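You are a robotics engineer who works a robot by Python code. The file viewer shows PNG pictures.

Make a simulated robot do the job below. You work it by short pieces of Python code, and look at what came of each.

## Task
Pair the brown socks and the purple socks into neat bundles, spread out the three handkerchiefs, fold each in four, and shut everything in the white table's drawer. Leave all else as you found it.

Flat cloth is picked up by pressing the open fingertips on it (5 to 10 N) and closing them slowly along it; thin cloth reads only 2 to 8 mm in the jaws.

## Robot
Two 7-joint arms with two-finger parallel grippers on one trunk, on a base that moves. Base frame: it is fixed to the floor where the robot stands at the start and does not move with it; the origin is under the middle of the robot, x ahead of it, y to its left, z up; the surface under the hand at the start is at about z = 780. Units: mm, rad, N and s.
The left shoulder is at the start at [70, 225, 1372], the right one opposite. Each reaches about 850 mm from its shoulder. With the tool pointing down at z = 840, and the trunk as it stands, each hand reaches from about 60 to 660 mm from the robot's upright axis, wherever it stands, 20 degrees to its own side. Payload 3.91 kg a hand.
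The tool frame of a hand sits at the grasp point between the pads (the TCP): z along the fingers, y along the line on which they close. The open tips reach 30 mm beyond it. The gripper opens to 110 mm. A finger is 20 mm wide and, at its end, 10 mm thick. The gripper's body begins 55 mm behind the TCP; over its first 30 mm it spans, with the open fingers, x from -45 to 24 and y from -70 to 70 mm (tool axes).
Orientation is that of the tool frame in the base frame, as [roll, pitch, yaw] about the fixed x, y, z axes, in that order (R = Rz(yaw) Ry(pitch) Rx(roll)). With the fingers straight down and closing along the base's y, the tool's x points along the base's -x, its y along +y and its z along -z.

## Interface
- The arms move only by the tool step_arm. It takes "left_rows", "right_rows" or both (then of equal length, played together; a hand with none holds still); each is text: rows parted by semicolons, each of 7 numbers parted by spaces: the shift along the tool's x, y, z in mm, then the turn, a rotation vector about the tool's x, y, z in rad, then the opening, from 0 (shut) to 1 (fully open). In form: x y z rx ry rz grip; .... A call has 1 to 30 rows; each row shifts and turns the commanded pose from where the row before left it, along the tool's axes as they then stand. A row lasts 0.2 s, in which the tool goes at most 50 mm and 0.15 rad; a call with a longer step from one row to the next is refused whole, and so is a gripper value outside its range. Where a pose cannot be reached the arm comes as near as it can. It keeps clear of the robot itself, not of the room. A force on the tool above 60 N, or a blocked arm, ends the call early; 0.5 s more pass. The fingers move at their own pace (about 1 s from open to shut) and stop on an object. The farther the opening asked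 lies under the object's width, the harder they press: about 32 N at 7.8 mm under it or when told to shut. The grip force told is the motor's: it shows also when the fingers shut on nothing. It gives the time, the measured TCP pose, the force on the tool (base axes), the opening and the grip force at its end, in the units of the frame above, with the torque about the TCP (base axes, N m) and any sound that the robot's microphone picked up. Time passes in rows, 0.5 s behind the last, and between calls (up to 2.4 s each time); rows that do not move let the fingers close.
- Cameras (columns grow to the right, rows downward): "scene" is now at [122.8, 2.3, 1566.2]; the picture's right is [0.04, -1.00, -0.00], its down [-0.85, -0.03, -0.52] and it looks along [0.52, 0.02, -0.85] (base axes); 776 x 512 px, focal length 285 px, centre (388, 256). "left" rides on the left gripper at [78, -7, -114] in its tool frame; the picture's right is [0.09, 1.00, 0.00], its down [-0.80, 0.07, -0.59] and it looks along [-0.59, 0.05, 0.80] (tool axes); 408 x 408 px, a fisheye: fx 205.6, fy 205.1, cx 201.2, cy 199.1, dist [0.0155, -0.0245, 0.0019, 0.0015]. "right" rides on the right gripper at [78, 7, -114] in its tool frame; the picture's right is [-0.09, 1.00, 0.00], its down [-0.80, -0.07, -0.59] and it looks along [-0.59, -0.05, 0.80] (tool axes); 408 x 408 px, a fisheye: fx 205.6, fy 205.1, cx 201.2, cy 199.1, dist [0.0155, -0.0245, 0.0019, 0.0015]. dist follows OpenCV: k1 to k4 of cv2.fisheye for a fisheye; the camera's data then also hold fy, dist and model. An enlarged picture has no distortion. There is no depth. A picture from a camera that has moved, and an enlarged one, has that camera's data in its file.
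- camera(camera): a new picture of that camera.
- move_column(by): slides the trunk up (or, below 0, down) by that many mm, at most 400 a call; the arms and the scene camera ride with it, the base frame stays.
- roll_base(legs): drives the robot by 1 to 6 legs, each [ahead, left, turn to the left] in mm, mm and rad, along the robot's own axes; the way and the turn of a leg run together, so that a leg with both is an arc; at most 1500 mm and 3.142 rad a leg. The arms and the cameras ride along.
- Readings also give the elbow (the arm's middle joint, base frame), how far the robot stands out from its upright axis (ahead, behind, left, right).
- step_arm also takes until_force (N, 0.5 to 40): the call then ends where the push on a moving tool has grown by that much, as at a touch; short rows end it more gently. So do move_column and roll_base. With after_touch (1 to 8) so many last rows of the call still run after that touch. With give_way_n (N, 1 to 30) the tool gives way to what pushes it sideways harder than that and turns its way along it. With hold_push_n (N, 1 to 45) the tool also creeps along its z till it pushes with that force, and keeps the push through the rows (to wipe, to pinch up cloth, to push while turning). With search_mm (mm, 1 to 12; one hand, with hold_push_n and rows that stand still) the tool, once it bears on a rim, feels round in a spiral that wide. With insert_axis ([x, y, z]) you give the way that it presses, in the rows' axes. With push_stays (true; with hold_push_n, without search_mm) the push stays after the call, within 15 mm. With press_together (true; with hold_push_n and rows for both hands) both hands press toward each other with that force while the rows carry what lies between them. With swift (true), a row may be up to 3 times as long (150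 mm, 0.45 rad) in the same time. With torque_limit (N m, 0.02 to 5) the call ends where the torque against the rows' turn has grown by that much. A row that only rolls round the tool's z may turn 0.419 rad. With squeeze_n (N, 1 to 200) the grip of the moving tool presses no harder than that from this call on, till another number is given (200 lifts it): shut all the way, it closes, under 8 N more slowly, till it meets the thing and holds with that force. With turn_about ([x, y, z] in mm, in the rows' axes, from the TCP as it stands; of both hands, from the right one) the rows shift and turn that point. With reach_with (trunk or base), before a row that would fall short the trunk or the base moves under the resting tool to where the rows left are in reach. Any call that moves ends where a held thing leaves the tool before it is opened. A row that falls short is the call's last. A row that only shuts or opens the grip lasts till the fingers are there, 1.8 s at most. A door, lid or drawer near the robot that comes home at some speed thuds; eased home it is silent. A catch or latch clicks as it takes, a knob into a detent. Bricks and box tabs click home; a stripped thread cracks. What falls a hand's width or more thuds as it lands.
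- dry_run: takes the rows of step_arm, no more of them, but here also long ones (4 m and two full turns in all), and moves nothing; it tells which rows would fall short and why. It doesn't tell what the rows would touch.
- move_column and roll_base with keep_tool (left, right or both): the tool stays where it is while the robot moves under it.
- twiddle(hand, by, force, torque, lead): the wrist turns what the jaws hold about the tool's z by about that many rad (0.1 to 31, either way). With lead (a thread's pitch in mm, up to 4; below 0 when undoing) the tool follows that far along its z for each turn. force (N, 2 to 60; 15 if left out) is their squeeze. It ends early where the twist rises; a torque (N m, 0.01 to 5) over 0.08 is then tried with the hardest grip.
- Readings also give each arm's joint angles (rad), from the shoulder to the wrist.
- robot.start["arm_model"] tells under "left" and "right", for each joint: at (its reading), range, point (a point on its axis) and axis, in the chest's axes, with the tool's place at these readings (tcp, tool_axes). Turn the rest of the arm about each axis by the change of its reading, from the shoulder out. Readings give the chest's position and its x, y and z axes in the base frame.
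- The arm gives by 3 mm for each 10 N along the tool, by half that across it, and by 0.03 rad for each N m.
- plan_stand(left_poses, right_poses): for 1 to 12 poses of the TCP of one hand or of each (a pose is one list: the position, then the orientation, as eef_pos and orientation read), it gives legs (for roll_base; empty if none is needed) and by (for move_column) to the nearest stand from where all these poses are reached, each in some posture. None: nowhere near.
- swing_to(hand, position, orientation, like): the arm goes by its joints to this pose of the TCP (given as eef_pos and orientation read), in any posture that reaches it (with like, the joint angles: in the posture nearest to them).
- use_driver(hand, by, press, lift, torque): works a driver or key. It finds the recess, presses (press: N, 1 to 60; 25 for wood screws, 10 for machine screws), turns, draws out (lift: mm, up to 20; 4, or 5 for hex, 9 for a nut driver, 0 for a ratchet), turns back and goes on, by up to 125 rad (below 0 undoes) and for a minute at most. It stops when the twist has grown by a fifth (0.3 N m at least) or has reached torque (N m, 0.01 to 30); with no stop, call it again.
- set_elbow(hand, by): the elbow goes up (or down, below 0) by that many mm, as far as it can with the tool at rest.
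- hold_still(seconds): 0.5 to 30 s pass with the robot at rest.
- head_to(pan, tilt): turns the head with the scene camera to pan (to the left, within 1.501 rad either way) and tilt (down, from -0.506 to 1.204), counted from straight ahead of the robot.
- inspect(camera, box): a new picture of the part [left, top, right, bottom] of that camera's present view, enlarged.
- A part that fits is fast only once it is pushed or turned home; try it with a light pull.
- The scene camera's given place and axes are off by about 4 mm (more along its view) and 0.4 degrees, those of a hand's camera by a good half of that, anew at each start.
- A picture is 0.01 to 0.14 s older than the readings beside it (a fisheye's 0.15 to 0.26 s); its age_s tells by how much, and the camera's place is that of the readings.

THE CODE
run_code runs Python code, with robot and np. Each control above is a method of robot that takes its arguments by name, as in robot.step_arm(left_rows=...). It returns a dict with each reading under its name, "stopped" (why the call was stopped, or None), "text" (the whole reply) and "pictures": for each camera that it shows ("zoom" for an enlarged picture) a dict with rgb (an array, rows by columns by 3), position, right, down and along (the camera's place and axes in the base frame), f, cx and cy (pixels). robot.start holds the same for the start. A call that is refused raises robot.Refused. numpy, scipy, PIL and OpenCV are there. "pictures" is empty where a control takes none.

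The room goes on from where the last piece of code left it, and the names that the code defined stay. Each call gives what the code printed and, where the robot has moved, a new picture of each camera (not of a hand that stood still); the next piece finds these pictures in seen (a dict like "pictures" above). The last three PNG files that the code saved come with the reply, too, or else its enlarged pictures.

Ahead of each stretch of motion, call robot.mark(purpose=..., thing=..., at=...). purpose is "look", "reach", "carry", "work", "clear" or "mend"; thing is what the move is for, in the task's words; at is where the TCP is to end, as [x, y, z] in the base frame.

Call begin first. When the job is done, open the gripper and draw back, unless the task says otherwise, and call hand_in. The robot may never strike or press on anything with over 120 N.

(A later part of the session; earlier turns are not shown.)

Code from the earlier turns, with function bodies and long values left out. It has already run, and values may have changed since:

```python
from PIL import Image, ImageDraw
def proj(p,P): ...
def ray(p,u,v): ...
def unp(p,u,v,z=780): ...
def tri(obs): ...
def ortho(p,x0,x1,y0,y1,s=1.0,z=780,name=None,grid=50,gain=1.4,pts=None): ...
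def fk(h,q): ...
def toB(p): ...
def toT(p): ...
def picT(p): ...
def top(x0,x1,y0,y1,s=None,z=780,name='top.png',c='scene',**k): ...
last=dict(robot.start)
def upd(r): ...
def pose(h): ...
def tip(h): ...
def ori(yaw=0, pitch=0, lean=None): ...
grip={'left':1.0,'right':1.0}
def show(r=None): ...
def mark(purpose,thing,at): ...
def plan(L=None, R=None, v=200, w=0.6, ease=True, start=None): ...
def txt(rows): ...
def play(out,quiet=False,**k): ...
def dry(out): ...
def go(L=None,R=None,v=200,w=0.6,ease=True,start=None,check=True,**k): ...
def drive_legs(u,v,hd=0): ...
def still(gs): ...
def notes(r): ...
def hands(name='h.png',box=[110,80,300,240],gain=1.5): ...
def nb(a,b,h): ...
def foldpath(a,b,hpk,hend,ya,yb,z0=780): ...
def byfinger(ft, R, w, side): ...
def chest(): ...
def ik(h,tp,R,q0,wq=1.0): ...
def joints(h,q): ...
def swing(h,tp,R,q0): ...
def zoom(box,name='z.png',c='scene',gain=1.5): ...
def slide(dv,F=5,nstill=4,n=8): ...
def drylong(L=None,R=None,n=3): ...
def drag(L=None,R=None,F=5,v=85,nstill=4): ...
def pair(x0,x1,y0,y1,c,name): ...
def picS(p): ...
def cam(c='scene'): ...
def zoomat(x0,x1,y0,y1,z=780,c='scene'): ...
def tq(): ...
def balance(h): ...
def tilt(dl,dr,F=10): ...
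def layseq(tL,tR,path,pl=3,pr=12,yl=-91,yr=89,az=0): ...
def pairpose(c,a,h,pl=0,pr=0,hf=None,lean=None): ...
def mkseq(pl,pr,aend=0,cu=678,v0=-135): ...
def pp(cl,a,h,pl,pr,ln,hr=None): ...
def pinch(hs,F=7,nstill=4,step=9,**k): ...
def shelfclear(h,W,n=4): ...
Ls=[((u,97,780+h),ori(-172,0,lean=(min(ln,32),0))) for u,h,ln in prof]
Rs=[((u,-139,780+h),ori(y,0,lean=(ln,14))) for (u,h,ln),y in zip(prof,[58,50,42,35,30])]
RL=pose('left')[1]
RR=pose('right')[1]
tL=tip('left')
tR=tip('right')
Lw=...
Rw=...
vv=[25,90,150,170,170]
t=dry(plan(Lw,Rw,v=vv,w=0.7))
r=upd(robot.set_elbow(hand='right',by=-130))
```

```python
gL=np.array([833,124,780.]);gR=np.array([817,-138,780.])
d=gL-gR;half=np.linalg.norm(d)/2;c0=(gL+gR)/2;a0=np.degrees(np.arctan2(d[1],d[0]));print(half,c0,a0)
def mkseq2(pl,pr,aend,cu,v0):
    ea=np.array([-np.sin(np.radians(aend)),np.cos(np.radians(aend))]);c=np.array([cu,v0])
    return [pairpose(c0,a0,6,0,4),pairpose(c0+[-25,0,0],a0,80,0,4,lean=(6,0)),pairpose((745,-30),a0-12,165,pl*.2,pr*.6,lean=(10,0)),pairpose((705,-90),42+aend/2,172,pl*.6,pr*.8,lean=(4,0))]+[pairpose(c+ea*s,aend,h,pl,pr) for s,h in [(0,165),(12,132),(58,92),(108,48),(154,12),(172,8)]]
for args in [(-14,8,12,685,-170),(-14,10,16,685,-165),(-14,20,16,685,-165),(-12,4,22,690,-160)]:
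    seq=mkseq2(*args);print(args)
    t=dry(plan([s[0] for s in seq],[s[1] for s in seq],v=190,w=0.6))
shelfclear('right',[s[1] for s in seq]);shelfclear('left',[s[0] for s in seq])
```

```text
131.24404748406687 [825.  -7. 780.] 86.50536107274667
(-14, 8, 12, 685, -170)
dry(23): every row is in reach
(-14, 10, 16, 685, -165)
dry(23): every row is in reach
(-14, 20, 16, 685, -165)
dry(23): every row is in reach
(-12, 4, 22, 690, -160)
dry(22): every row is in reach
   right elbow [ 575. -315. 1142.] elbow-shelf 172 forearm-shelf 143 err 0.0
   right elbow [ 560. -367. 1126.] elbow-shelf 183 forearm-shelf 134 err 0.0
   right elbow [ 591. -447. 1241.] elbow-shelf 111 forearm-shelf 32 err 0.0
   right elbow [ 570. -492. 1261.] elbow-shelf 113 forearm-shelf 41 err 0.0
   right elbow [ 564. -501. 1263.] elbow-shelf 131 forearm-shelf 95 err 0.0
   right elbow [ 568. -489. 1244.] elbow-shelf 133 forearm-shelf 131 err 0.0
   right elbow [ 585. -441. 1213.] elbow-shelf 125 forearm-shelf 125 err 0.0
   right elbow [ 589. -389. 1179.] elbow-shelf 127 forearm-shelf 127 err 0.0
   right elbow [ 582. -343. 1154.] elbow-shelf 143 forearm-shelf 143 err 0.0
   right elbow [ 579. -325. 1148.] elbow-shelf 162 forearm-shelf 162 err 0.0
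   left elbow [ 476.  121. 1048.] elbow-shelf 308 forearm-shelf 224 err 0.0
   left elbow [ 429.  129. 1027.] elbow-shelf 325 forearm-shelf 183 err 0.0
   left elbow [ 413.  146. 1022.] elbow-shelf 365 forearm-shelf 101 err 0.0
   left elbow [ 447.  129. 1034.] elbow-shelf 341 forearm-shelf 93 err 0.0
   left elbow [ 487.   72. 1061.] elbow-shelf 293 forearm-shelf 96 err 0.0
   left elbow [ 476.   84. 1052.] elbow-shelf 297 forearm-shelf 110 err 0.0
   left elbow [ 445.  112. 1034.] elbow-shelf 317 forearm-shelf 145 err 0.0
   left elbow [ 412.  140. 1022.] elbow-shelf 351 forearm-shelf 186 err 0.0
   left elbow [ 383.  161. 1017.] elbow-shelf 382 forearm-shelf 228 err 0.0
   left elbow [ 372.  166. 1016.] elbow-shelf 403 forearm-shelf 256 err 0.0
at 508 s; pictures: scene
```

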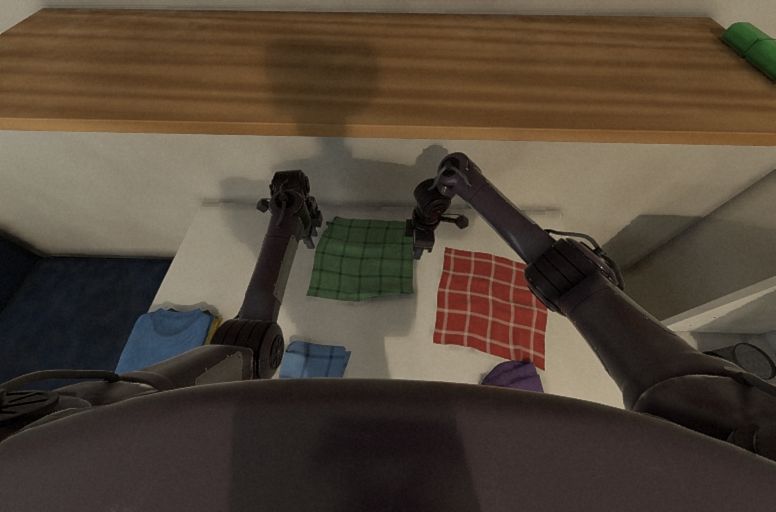

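```python
def mkseq2(pl,pr,aend,cu,v0):
    ea=np.array([-np.sin(np.radians(aend)),np.cos(np.radians(aend))]);c=np.array([cu,v0])
    return [pairpose(c0,a0,6,0,4),pairpose(c0+[-30,0,0],a0-2,75,0,4,lean=(9,0)),pairpose((728,-22),a0-16,140,pl*.2,pr*.6,lean=(17,0)),pairpose((692,-85),42+aend/2,170,pl*.5,pr*.8,lean=(10,0))]+[pairpose(c+ea*s,aend,h,pl,pr) for s,h in [(0,165),(12,132),(58,92),(108,48),(154,12),(170,8)]]
seq=mkseq2(-14,10,12,690,-168)
t=dry(plan([s[0] for s in seq],[s[1] for s in seq],v=170,w=0.6))
shelfclear('right',[s[1] for s in seq])
for s in seq[4:]: print(s[0][0].round(),s[1][0].round())
```

```text
dry(24): right hand would fall short: row 17 (row 17: joint 5, 7 at its end (1 is at the shoulder); short by 8.0 mm and 0.035 rad; another posture of the arm reaches the last pose; with reach_with the robot looks for a place from which the rows are in reach)
   right elbow [ 575. -315. 1142.] elbow-shelf 172 forearm-shelf 143 err 0.0
   right elbow [ 545. -379. 1113.] elbow-shelf 189 forearm-shelf 142 err 0.0
   right elbow [ 553. -461. 1171.] elbow-shelf 173 forearm-shelf 90 err 0.0
   right elbow [ 558. -499. 1235.] elbow-shelf 144 forearm-shelf 96 err 0.0
   right elbow [ 566. -495. 1254.] elbow-shelf 125 forearm-shelf 125 err 5.5
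   right elbow [ 569. -477. 1223.] elbow-shelf 134 forearm-shelf 134 err 1.7
   right elbow [ 573. -431. 1178.] elbow-shelf 138 forearm-shelf 138 err 2.4
   right elbow [ 570. -379. 1143.] elbow-shelf 159 forearm-shelf 159 err 0.0
   right elbow [ 562. -335. 1125.] elbow-shelf 181 forearm-shelf 181 err 0.0
   right elbow [ 560. -319. 1121.] elbow-shelf 195 forearm-shelf 195 err 0.0
[ 818. -141.  945.] [ 562. -195.  945.]
[ 816. -129.  912.] [ 559. -184.  912.]
[806. -84. 872.] [ 550. -139.  872.]
[796. -35. 828.] [539. -90. 828.]
[786.  10. 792.] [530. -45. 792.]
[783.  26. 788.] [526. -29. 788.]
at 508 s; pictures: scene
```

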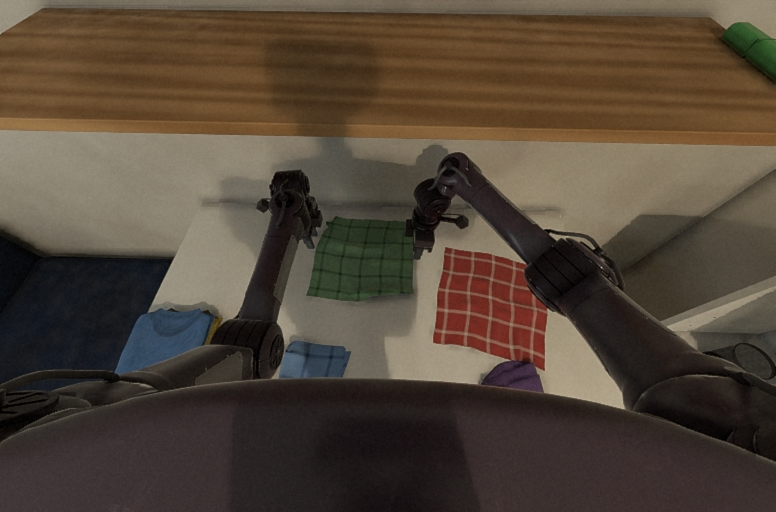

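```python
ok=None
for args in [(-14,4,12,692,-163),(-14,22,12,692,-163),(-14,4,15,692,-158),(-14,20,16,692,-156),(-14,0,18,692,-152)]:
    seq=mkseq2(*args);print(args,end=' ')
    t=dry(plan([s[0] for s in seq],[s[1] for s in seq],v=170,w=0.6))
    t2=dry(plan([s[0] for s in seq[:5]],[s[1] for s in seq[:5]],v=160,w=0.55))
    if 'every row' in t and 'every row' in t2: ok=args;break
print(ok)
if ok:
    mark('reach','green handkerchief',(833,124,782))
    l=(gL+[0,0,5],ori(a0-180,0,lean=(0.5,180)),32);r_=(gR+[0,0,6],ori(a0,4,lean=(0.7,180)),32)
    go(L=[(l[0]+[0,3,14],l[1],32),l],R=[(r_[0]+[0,-4,14],r_[1],32),r_],v=[110,60])
    mark('work','green handkerchief',(833,124,780))
    pinch(['left','right'],8,nstill=4,step=8)
    hands()
```

```text
(-14, 4, 12, 692, -163) dry(24): every row is in reach
dry(19): every row is in reach
(-14, 4, 12, 692, -163)
pinch {'left': (array([834.3, 124.5, 781.1]), 1.9, 30.7), 'right': (array([ 818.8, -137.3,  781.8]), 0.0, 16.3)}
at 518 s; pictures: scene, right, left, h.png
```

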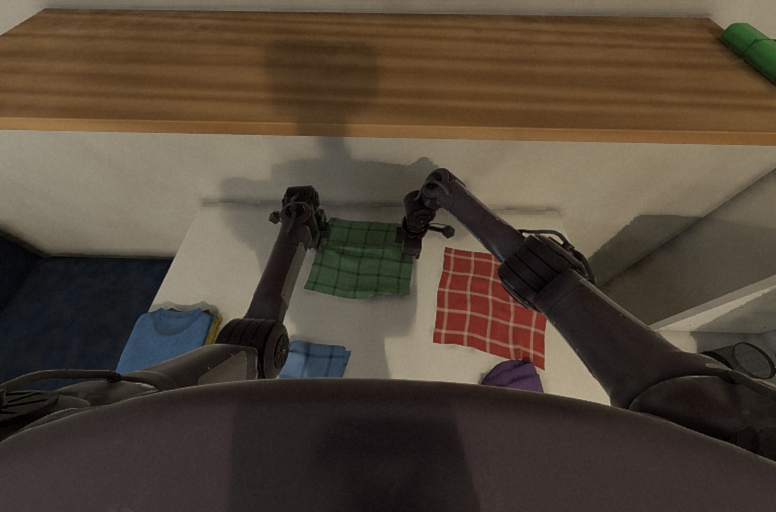

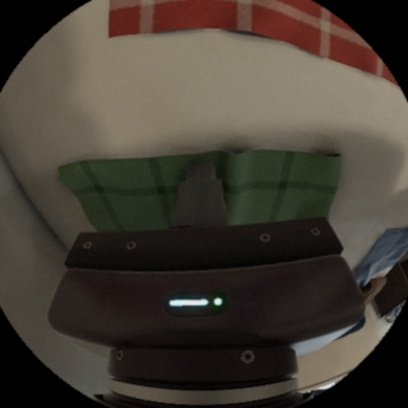

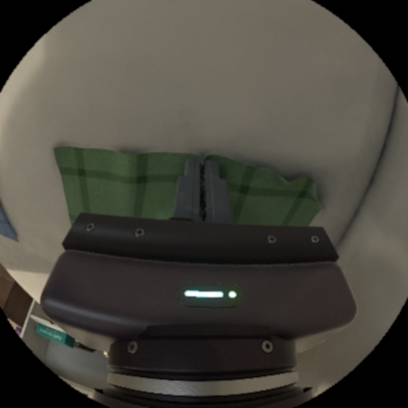

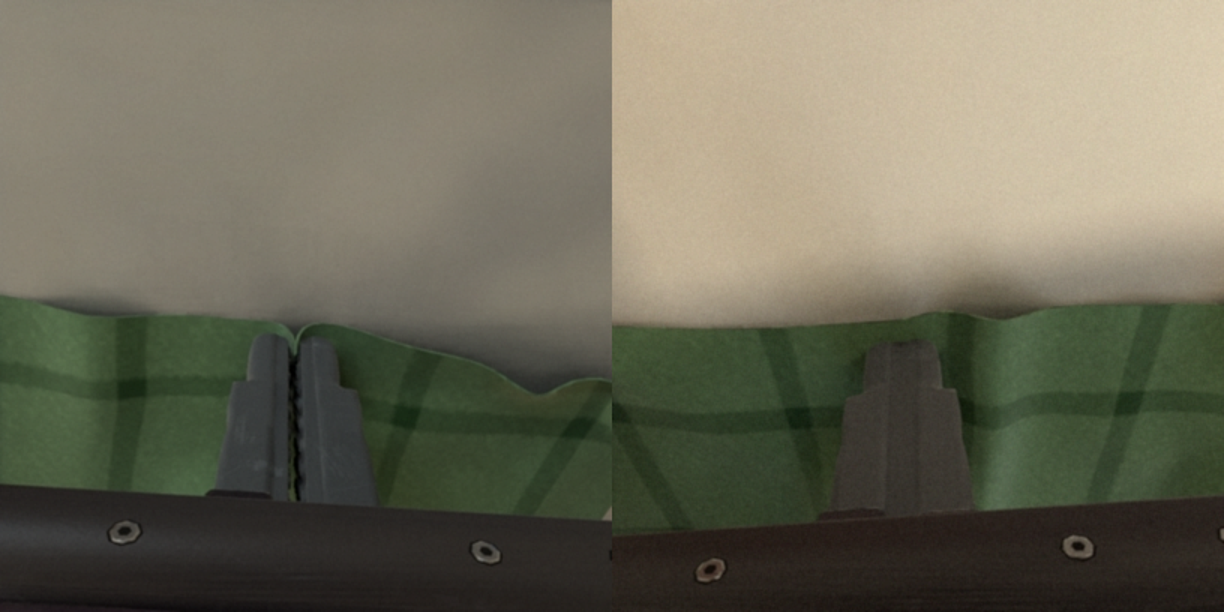

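```python
def lev(h):
    R=pose(h)[1];return round(float(np.degrees(np.arcsin(R[2,1]))),2)   # >0: the +y finger is higher
print('right y axis',pose('right')[1][:,1].round(4),lev('right'),'left',pose('left')[1][:,1].round(4),lev('left'),last['right_wrist_torque'],last['right_mean force'])
mark('mend','green handkerchief',(817,-138,781))
r=upd(robot.step_arm(right_rows=still(list(np.array([20,40,40])/110)),hold_push_n=8));notes(r);grip['right']=40/110
print(tip('right'),lev('right'),last['right_wrist_torque'],last['right_mean force'])
p=zoom([110,100,290,230],'z2.png','right',gain=2.2)
ortho(p,740,890,-190,-70,6,781,'r.png',grid=10)
```

```text
right y axis [-1.   0.1  0. ] 0.66 left [ 1.  -0.1 -0. ] -0.09 [-0.22, 0.14, -0.07] [1.58, 0.89, 7.29]
[ 818.  -136.5  781.9] 0.32 [-0.24, 0.14, -0.05] [0.27, 1.41, 8.23]
at 519 s; pictures: scene, right, z2.png, r.png
```

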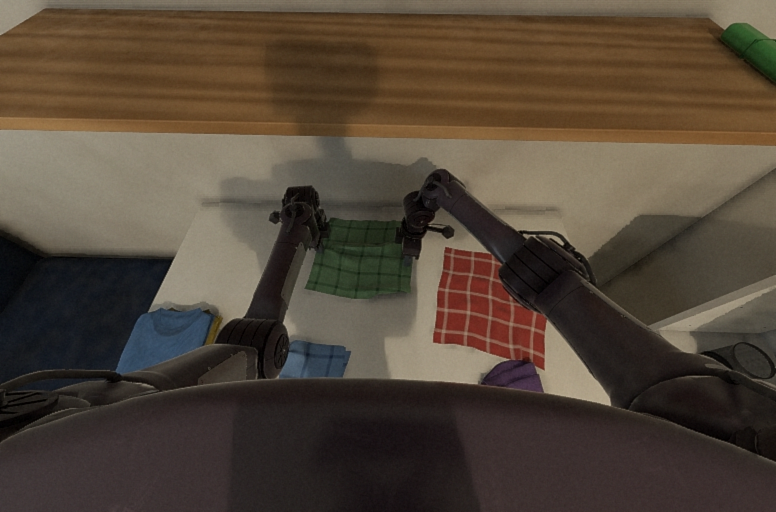

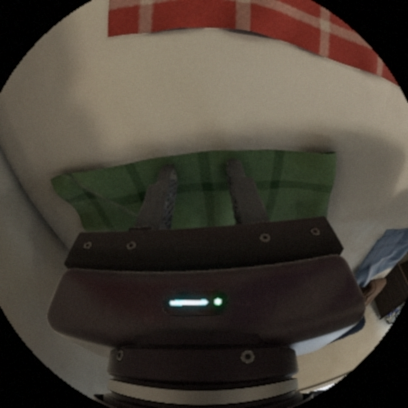

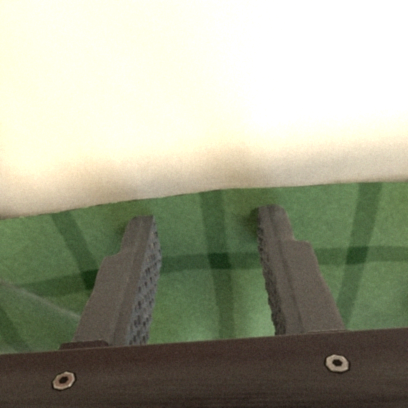

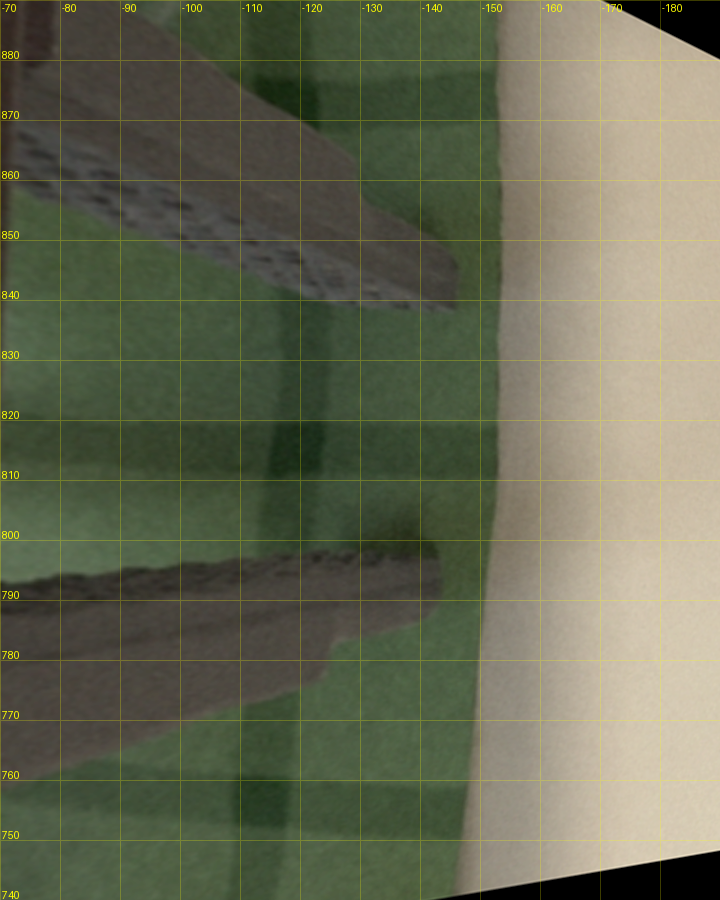

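```python
def pinch2(hs,F=8,step=8,nstill=4,d=None,press=True):
    if press:
        upd(robot.step_arm(**{h+'_rows':still([grip[h]]*nstill) for h in hs},hold_push_n=F))
    rows={};n=max(int(np.floor(grip[h]*110/step)) for h in hs)
    for h in hs:
        l=lev(h);dd=(d or {}).get(h,(l+0.3*np.sign(l)) if abs(l)>0.15 else l);a=np.radians(dd)
        print(h,'level',l,'fix',round(dd,2),'force',last[h+'_contact_force'])
        g=grip[h];rr=[np.r_[0,30*a,0,a,0,0,g],np.r_[np.zeros(6),g]]+[np.r_[np.zeros(6),x] for x in list(np.linspace(g,0,n+1)[1:])+[0]]
        rows[h+'_rows']=txt(rr);grip[h]=0.
    r=upd(robot.step_arm(**rows,hold_push_n=F));notes(r)
    print('pinch',{h:(tip(h).round(1),last[h+'_grip_width'],last[h+'_finger_force'],lev(h)) for h in hs});return r
pinch2(['right'],9,press=False)
hands()
```

```text
right level 0.32 fix 0.62 force [0.2, 1.3, 8.2]
pinch {'right': (array([ 818.1, -136.3,  781.8]), 2.2, 21.3, 0.21)}
at 523 s; pictures: scene, right, h.png
```

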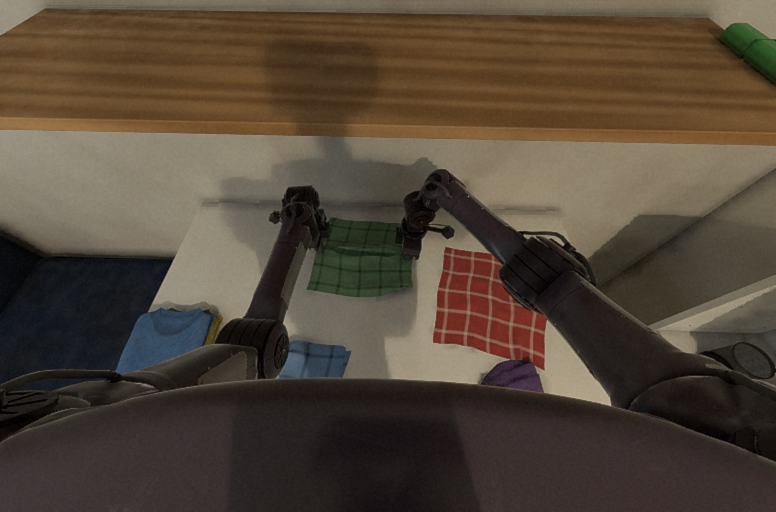

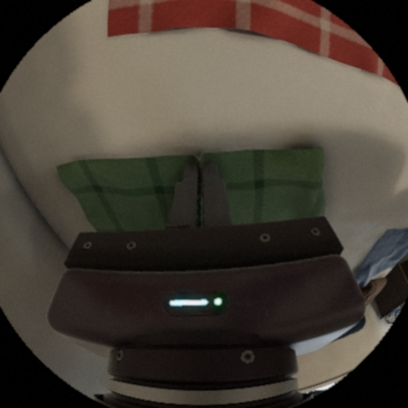

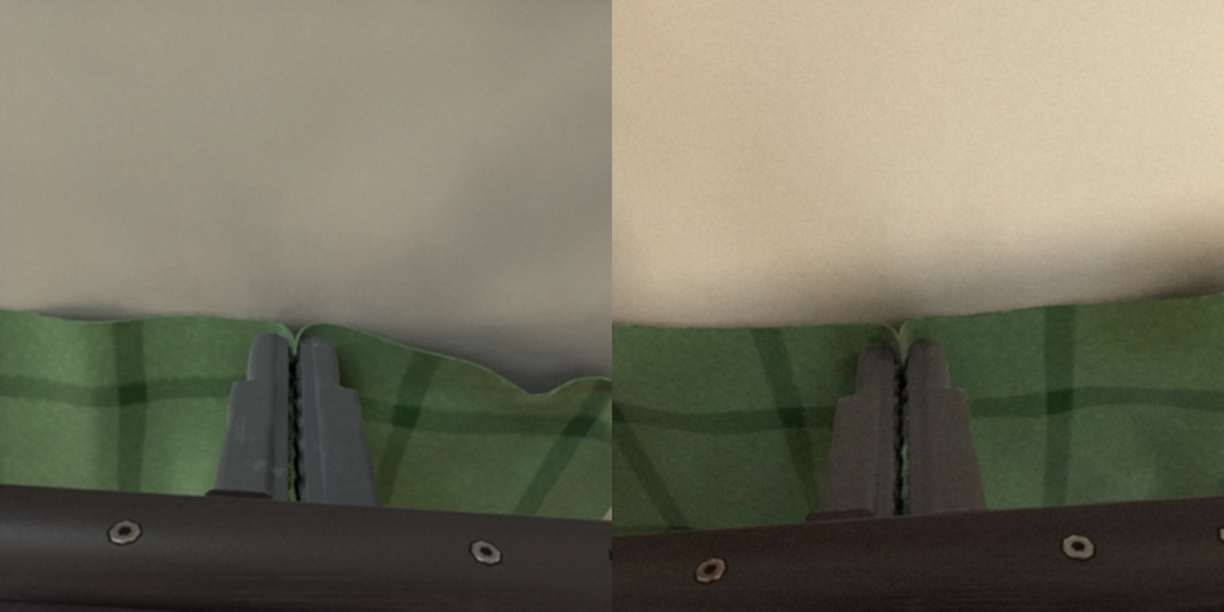

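```python
gL=tip('left');gR=tip('right');gL[2]=gR[2]=780
d=gL-gR;half=np.linalg.norm(d)/2+1.5;c0=(gL+gR)/2;a0=np.degrees(np.arctan2(d[1],d[0]));print(half,c0,a0)
ok=None
for args in [(-14,4,12,692,-163),(-14,4,15,692,-158),(-14,22,12,692,-163),(-14,0,18,692,-152)]:
    seq=mkseq2(*args);print(args,end=' ')
    t=dry(plan([s[0] for s in seq[1:]],[s[1] for s in seq[1:]],v=170,w=0.6))
    t2=dry(plan([s[0] for s in seq[1:5]],[s[1] for s in seq[1:5]],v=160,w=0.55))
    if 'every row' in t and 'every row' in t2: ok=args;break
if ok:
    mark('work','green handkerchief',seq[4][0][0])
    go([s[0] for s in seq[1:5]],[s[1] for s in seq[1:5]],v=160,w=0.55)
    print(tip('left'),tip('right'),last['left_grip_width'],last['right_grip_width'],toT(last['right_elbow']))
    zoom([290,190,490,380],'z.png',gain=1.6)
    hands(box=[110,60,290,240],gain=2)
```

```text
132.1155181639375 [826.2  -6.  780. ] 86.46255723903485
(-14, 4, 12, 692, -163) dry(23): every row is in reach
dry(17): every row is in reach
[ 821.4 -136.   939.5] [ 561.7 -193.1  940.7] 1.9 2.2 [ 577.2 -479.2 1269. ]
at 528 s; pictures: scene, right, left, z.png, h.png
```

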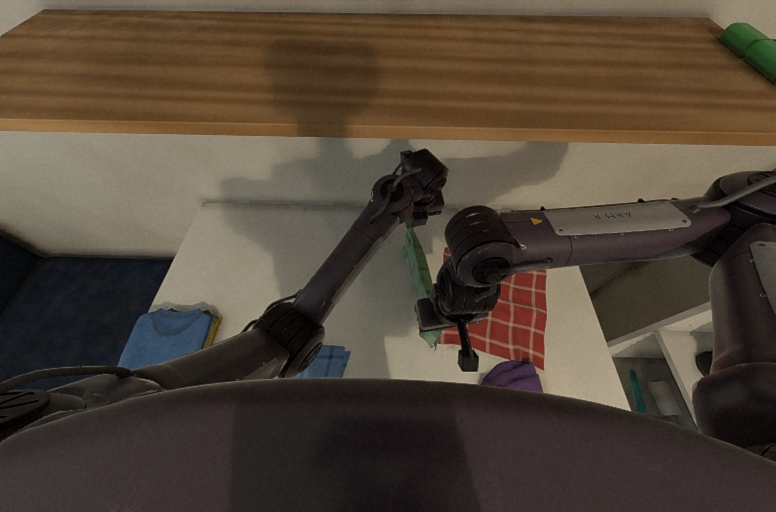

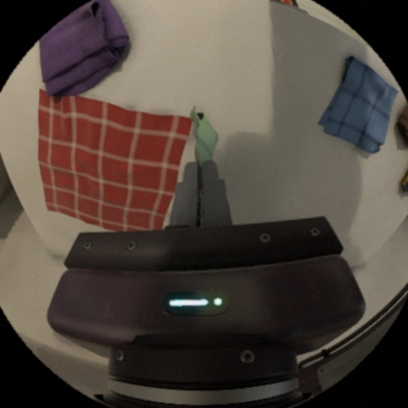

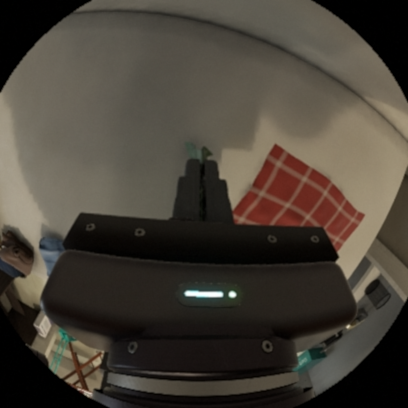

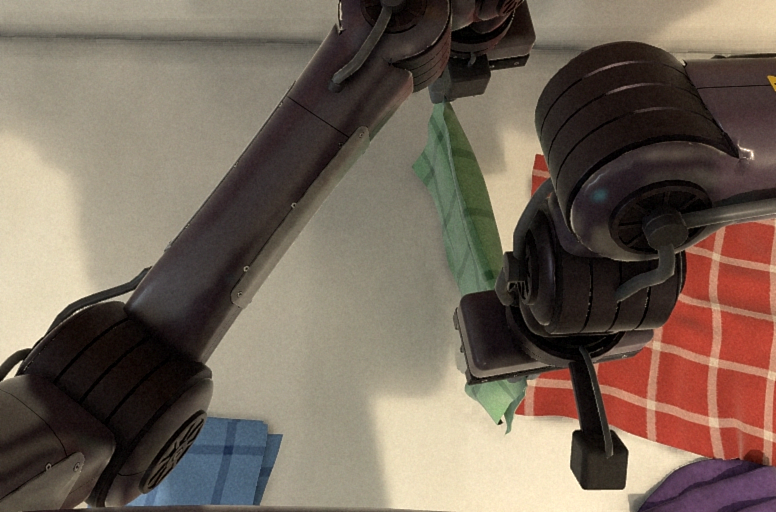

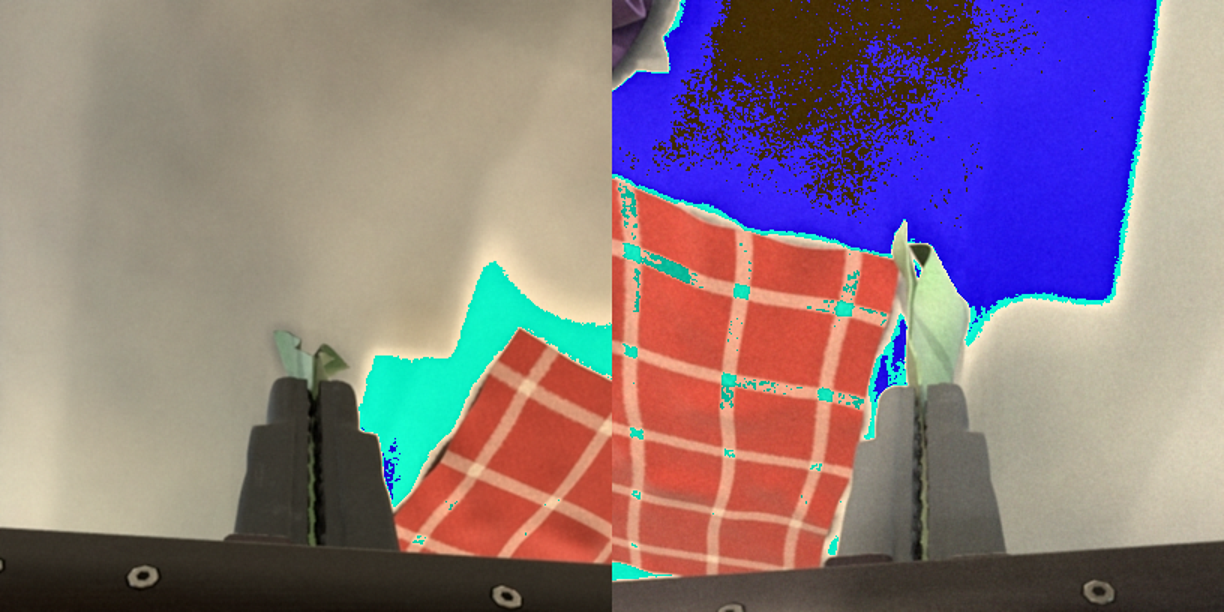

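```python
zoom([172,92,242,162],'z2.png','right',gain=1.4)
Image.open('z2.png').resize((900,900),Image.LANCZOS).save('z2.png')
zoom([395,305,465,365],'z.png',gain=1.5)
zoom([170,120,240,190],'z3.png','left',gain=2.0)
```

```text
at 528 s; pictures: z2.png, z.png, z3.png
```

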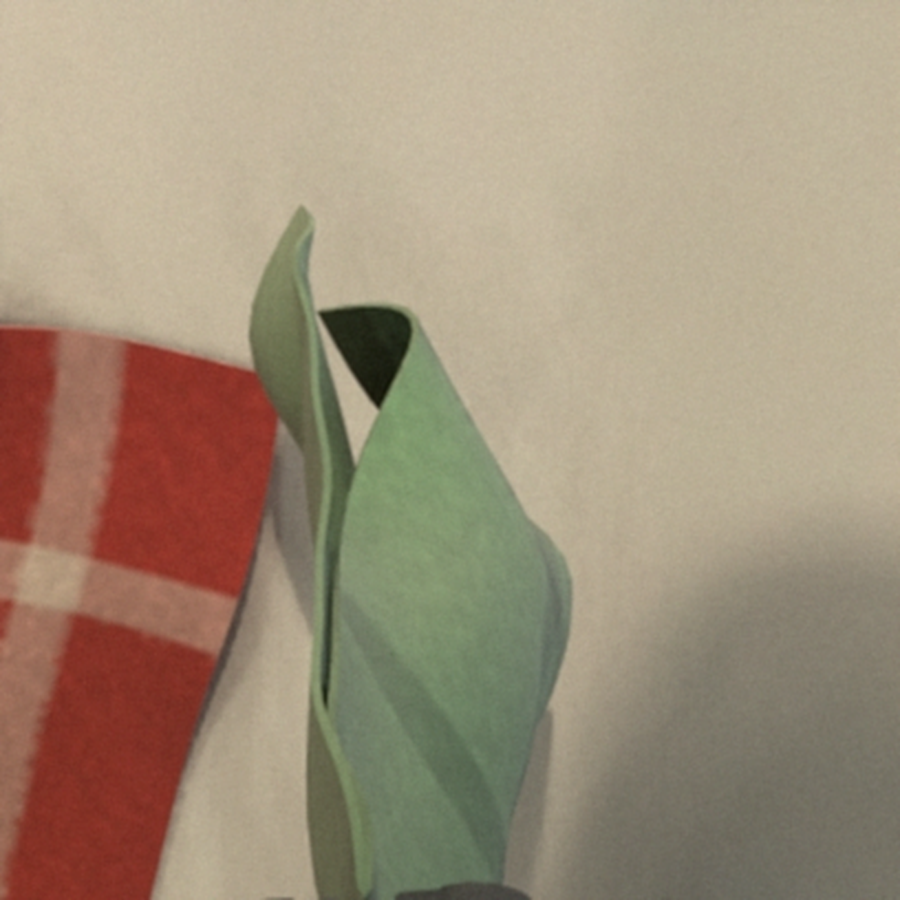

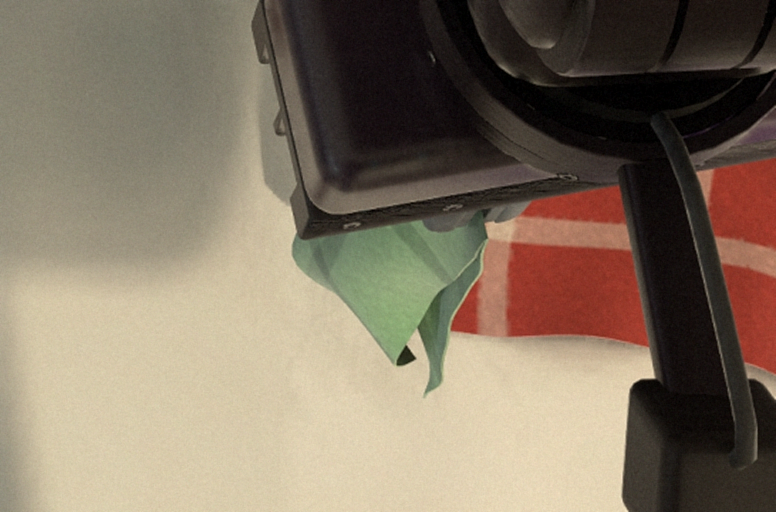

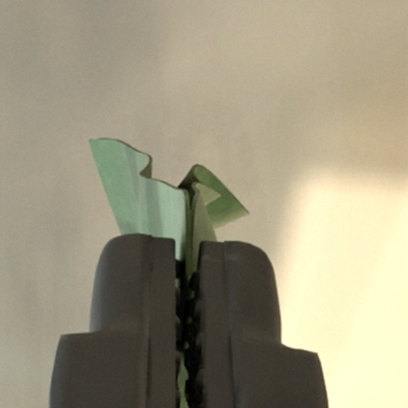

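```python
ae=12;ea=np.array([-np.sin(np.radians(ae)),np.cos(np.radians(ae))]);cc=np.array([692,-163])
seq=[pairpose(cc+ea*s,ae,h,-14,4) for s,h in [(10,136),(50,100),(102,56),(150,16),(168,9)]]
mark('work','green handkerchief',seq[-1][0][0])
go([s[0] for s in seq],[s[1] for s in seq],v=[90,130,150,150,80])
print(tip('left'),tip('right'),last['left_grip_width'],last['right_grip_width'])
hands(box=[40,80,360,260],gain=1.6);zoom([290,190,490,380],'z.png',gain=1.6)
```

```text
[786.7  29.2 789.6] [528.6 -24.4 788.3] 1.9 2.2
at 531 s; pictures: scene, right, left, h.png, z.png
```

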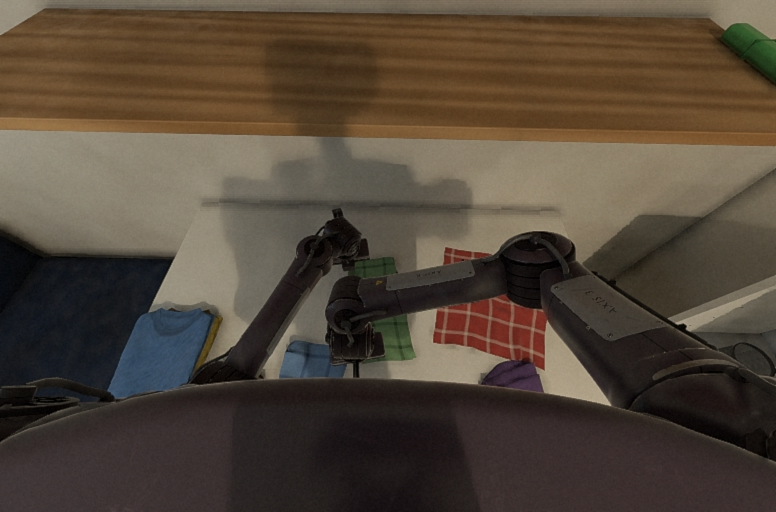

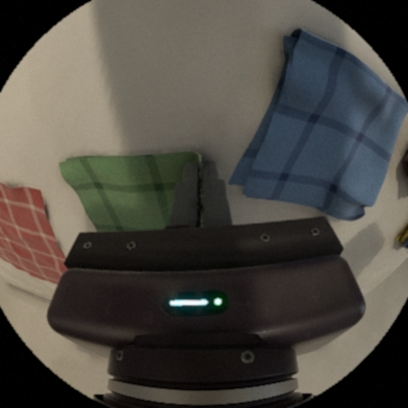

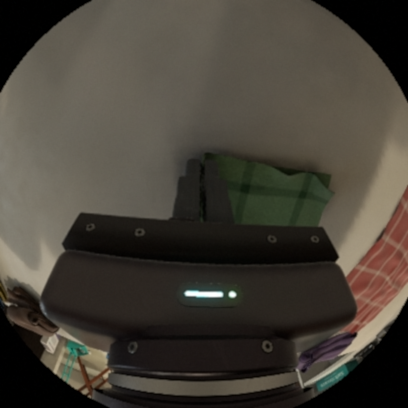

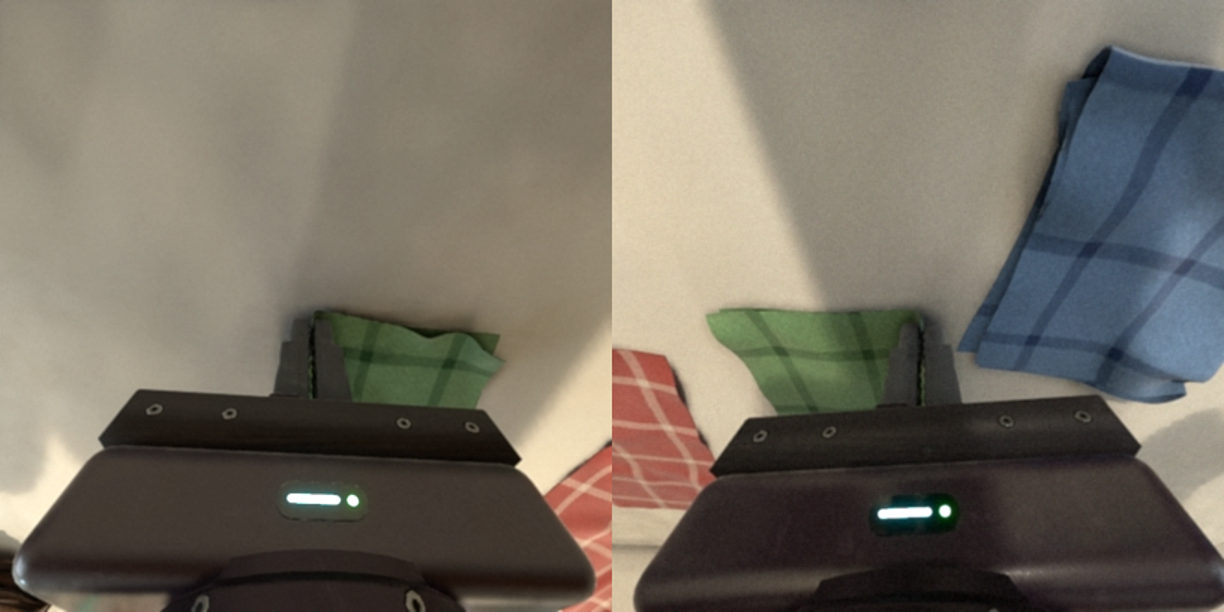

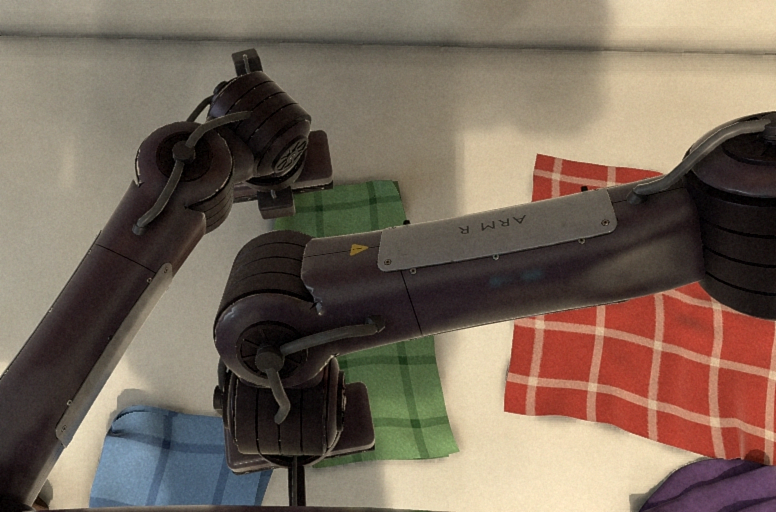

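```python
tL=tip('left');tR=tip('right');e3=np.r_[ea,0]
RL=pose('left')[1];RR=pose('right')[1]
Lw=[(tL+e3*10+[0,0,-1],RL,25),(tL+e3*38+[0,0,-1],RL,25),(tL+e3*48+[-5,0,42],ori(-160,-10),35),((705,75,848),ori(-115,0),55),((652,50,835),ori(-78,3),66)]
Rw=[(tR+e3*10+[0,0,1],RR,25),(tR+e3*32+[0,0,3],RR,25),(tR+e3*36+[0,0,48],ori(16,6),35),((580,-105,858),ori(55,8),55),((690,-165,835),ori(102,8),66)]
vv=[25,80,150,200,200]
t=dry(plan(Lw,Rw,v=vv,w=0.7));shelfclear('right',Rw[2:])
if 'every row' in t:
    mark('clear','green handkerchief',Lw[2][0])
    go(Lw[:3],Rw[:3],v=vv[:3],w=0.7)
    mark('reach','green handkerchief',(657,0,782))
    go(Lw[3:],Rw[3:],v=vv[3:],w=0.7)
    top(480,900,-300,150,name='top.png',grid=50)
    hands(box=[40,100,360,260])
```

```text
dry(18): every row is in reach
   right elbow [ 578. -271. 1157.] elbow-shelf 153 forearm-shelf 153 err 0.0
   right elbow [ 590. -420. 1208.] elbow-shelf 122 forearm-shelf 122 err 0.0
   right elbow [ 594. -441. 1248.] elbow-shelf 107 forearm-shelf 88 err 0.0
at 537 s; pictures: scene, right, left, top.png, h.png
```

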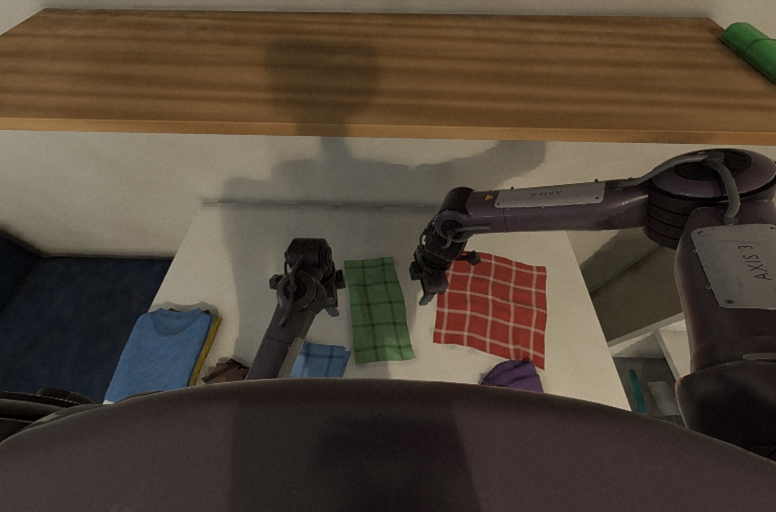

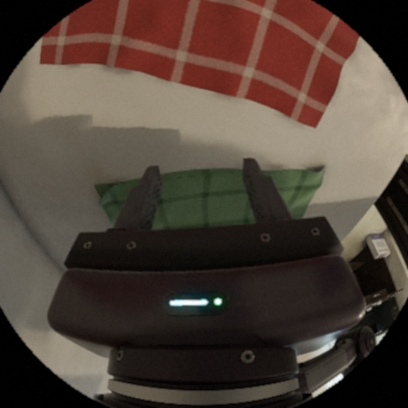

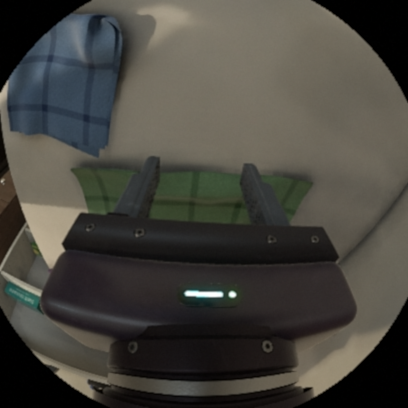

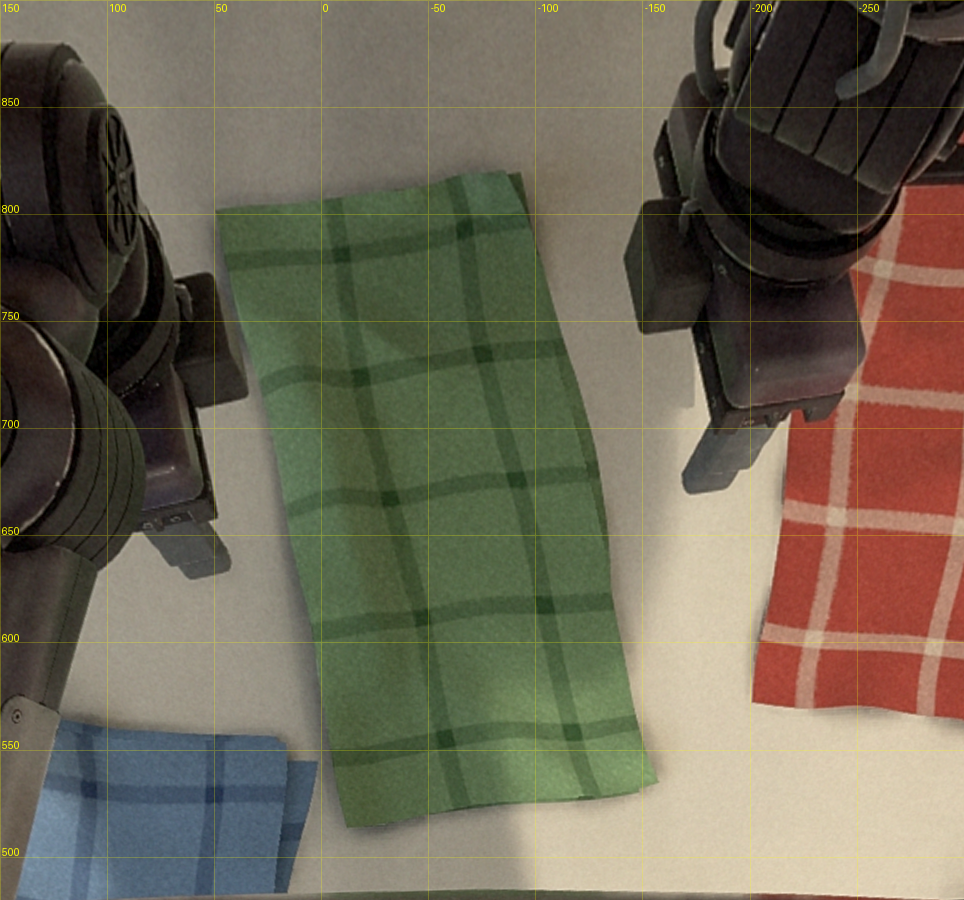

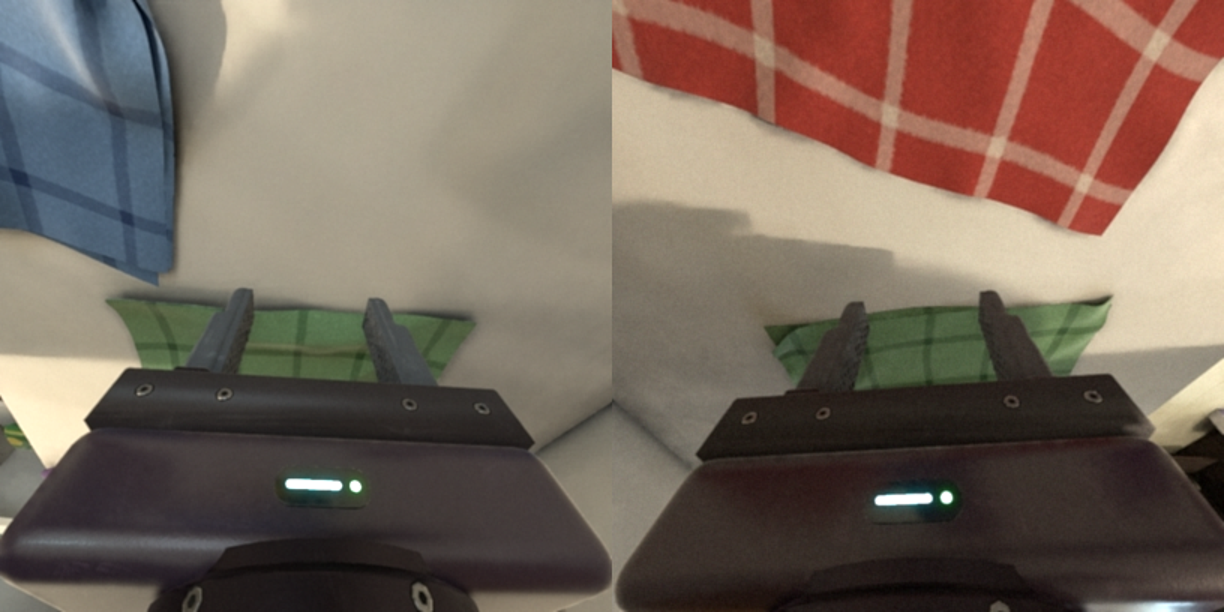

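```python
pL=np.array([658,-1,780.]);pR=np.array([673.5,-104,780.])
OL=ori(-81,3);OR=ori(99,8)
cL=np.array([666,-12,780.]);cR=np.array([666,-118,780.])
path=[(-45,-12,150,8),(-65,-15,112,12),(-115,-15,92,14),(-170,-15,52,14),(-217,-15,12,12)]
Ls,Rs=layseq(cL,cR,path,pl=3,pr=10,yl=-90,yr=90)
t=drylong([(pL+[0,0,6],OL),(pL+[-10,0,80],ori(-83,3,lean=(3,0)))]+Ls,[(pR+[0,0,6],OR),(pR+[-12,-2,80],ori(97,9,lean=(3,0)))]+Rs)
go(L=[(pL+[-2,8,28],OL,66),(pL+[0,0,6],OL,66)],R=[(pR+[2,-10,26],OR,66),(pR+[0,0,7],OR,66)],v=[140,70])
mark('work','green handkerchief',(658,-1,780))
upd(robot.step_arm(left_rows=still([grip['left']]*4),right_rows=still([grip['right']]*4),hold_push_n=11))
print(tip('left'),tip('right'),lev('left'),lev('right'),last['left_contact_force'],last['right_contact_force'],toT(last['left_wrist_torque']),toT(last['right_wrist_torque']))
hands(box=[80,90,330,250])
```

```text
drylong: every row is in reach
[658.1  -1.  781.7] [ 675.1 -102.8  783. ] -0.02 -0.2 [-0.8, 0.3, 10.1] [1.4, 1.2, 12.0] [ 0.1  0.3 -0.1] [-0.3  0.2  0.1]
at 540 s; pictures: scene, right, left, h.png
```

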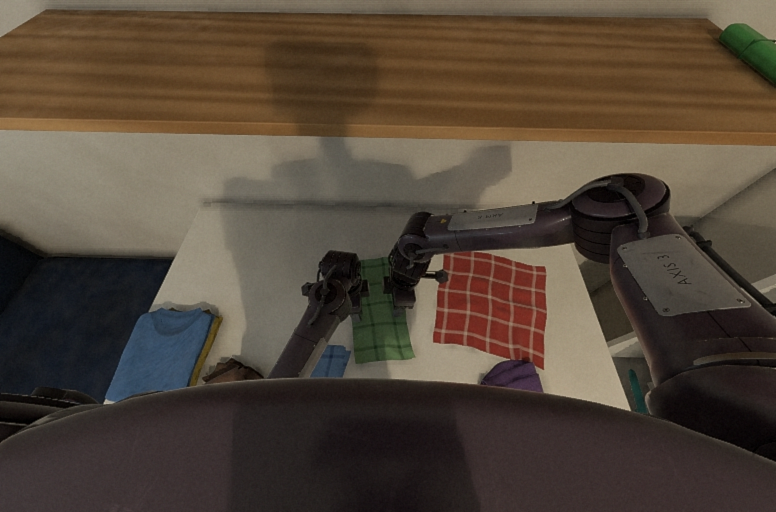

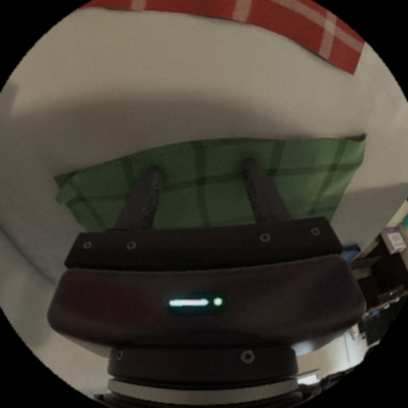

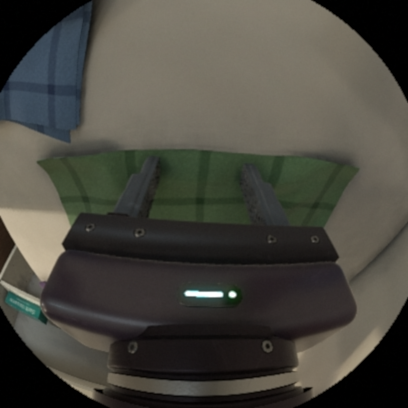

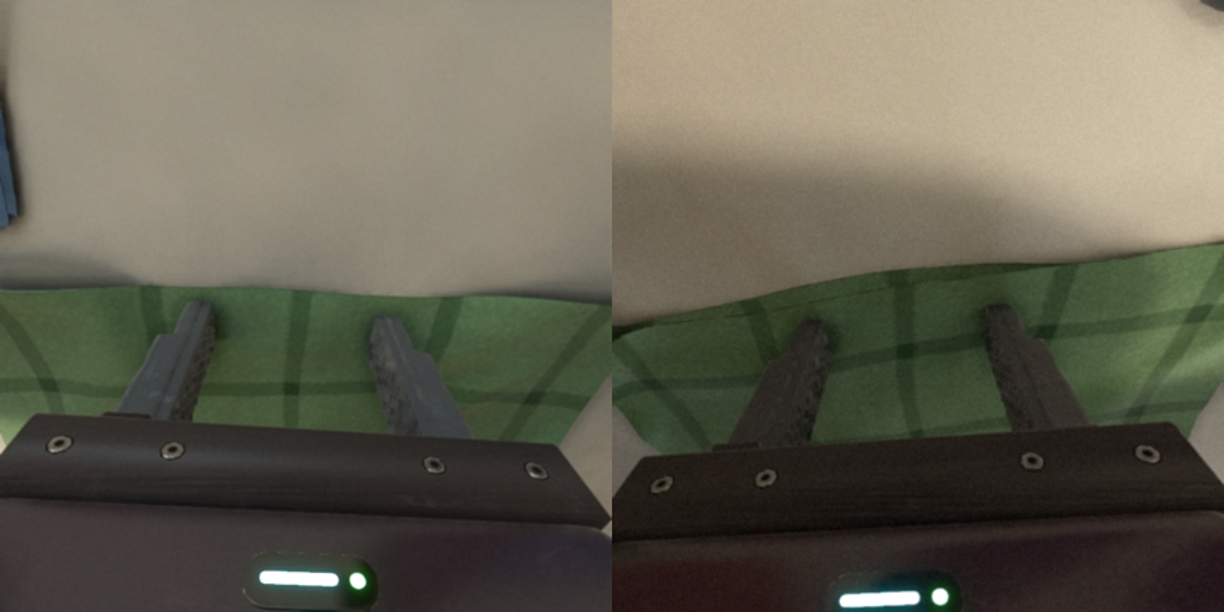

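```python
pinch2(['left','right'],11,step=8,press=False,d={'left':0,'right':-0.3})
hands()
top(480,900,-300,150,name='top.png',grid=50)
```

```text
left level -0.02 fix 0 force [-0.8, 0.3, 10.1]
right level -0.2 fix -0.3 force [1.4, 1.2, 12.0]
pinch {'left': (array([658.8,  -2. , 781.7]), 2.8, 29.3, 0.32), 'right': (array([ 674.5, -101.3,  782.9]), 3.4, 5.0, -0.09)}
at 550 s; pictures: scene, right, left, h.png, top.png
```

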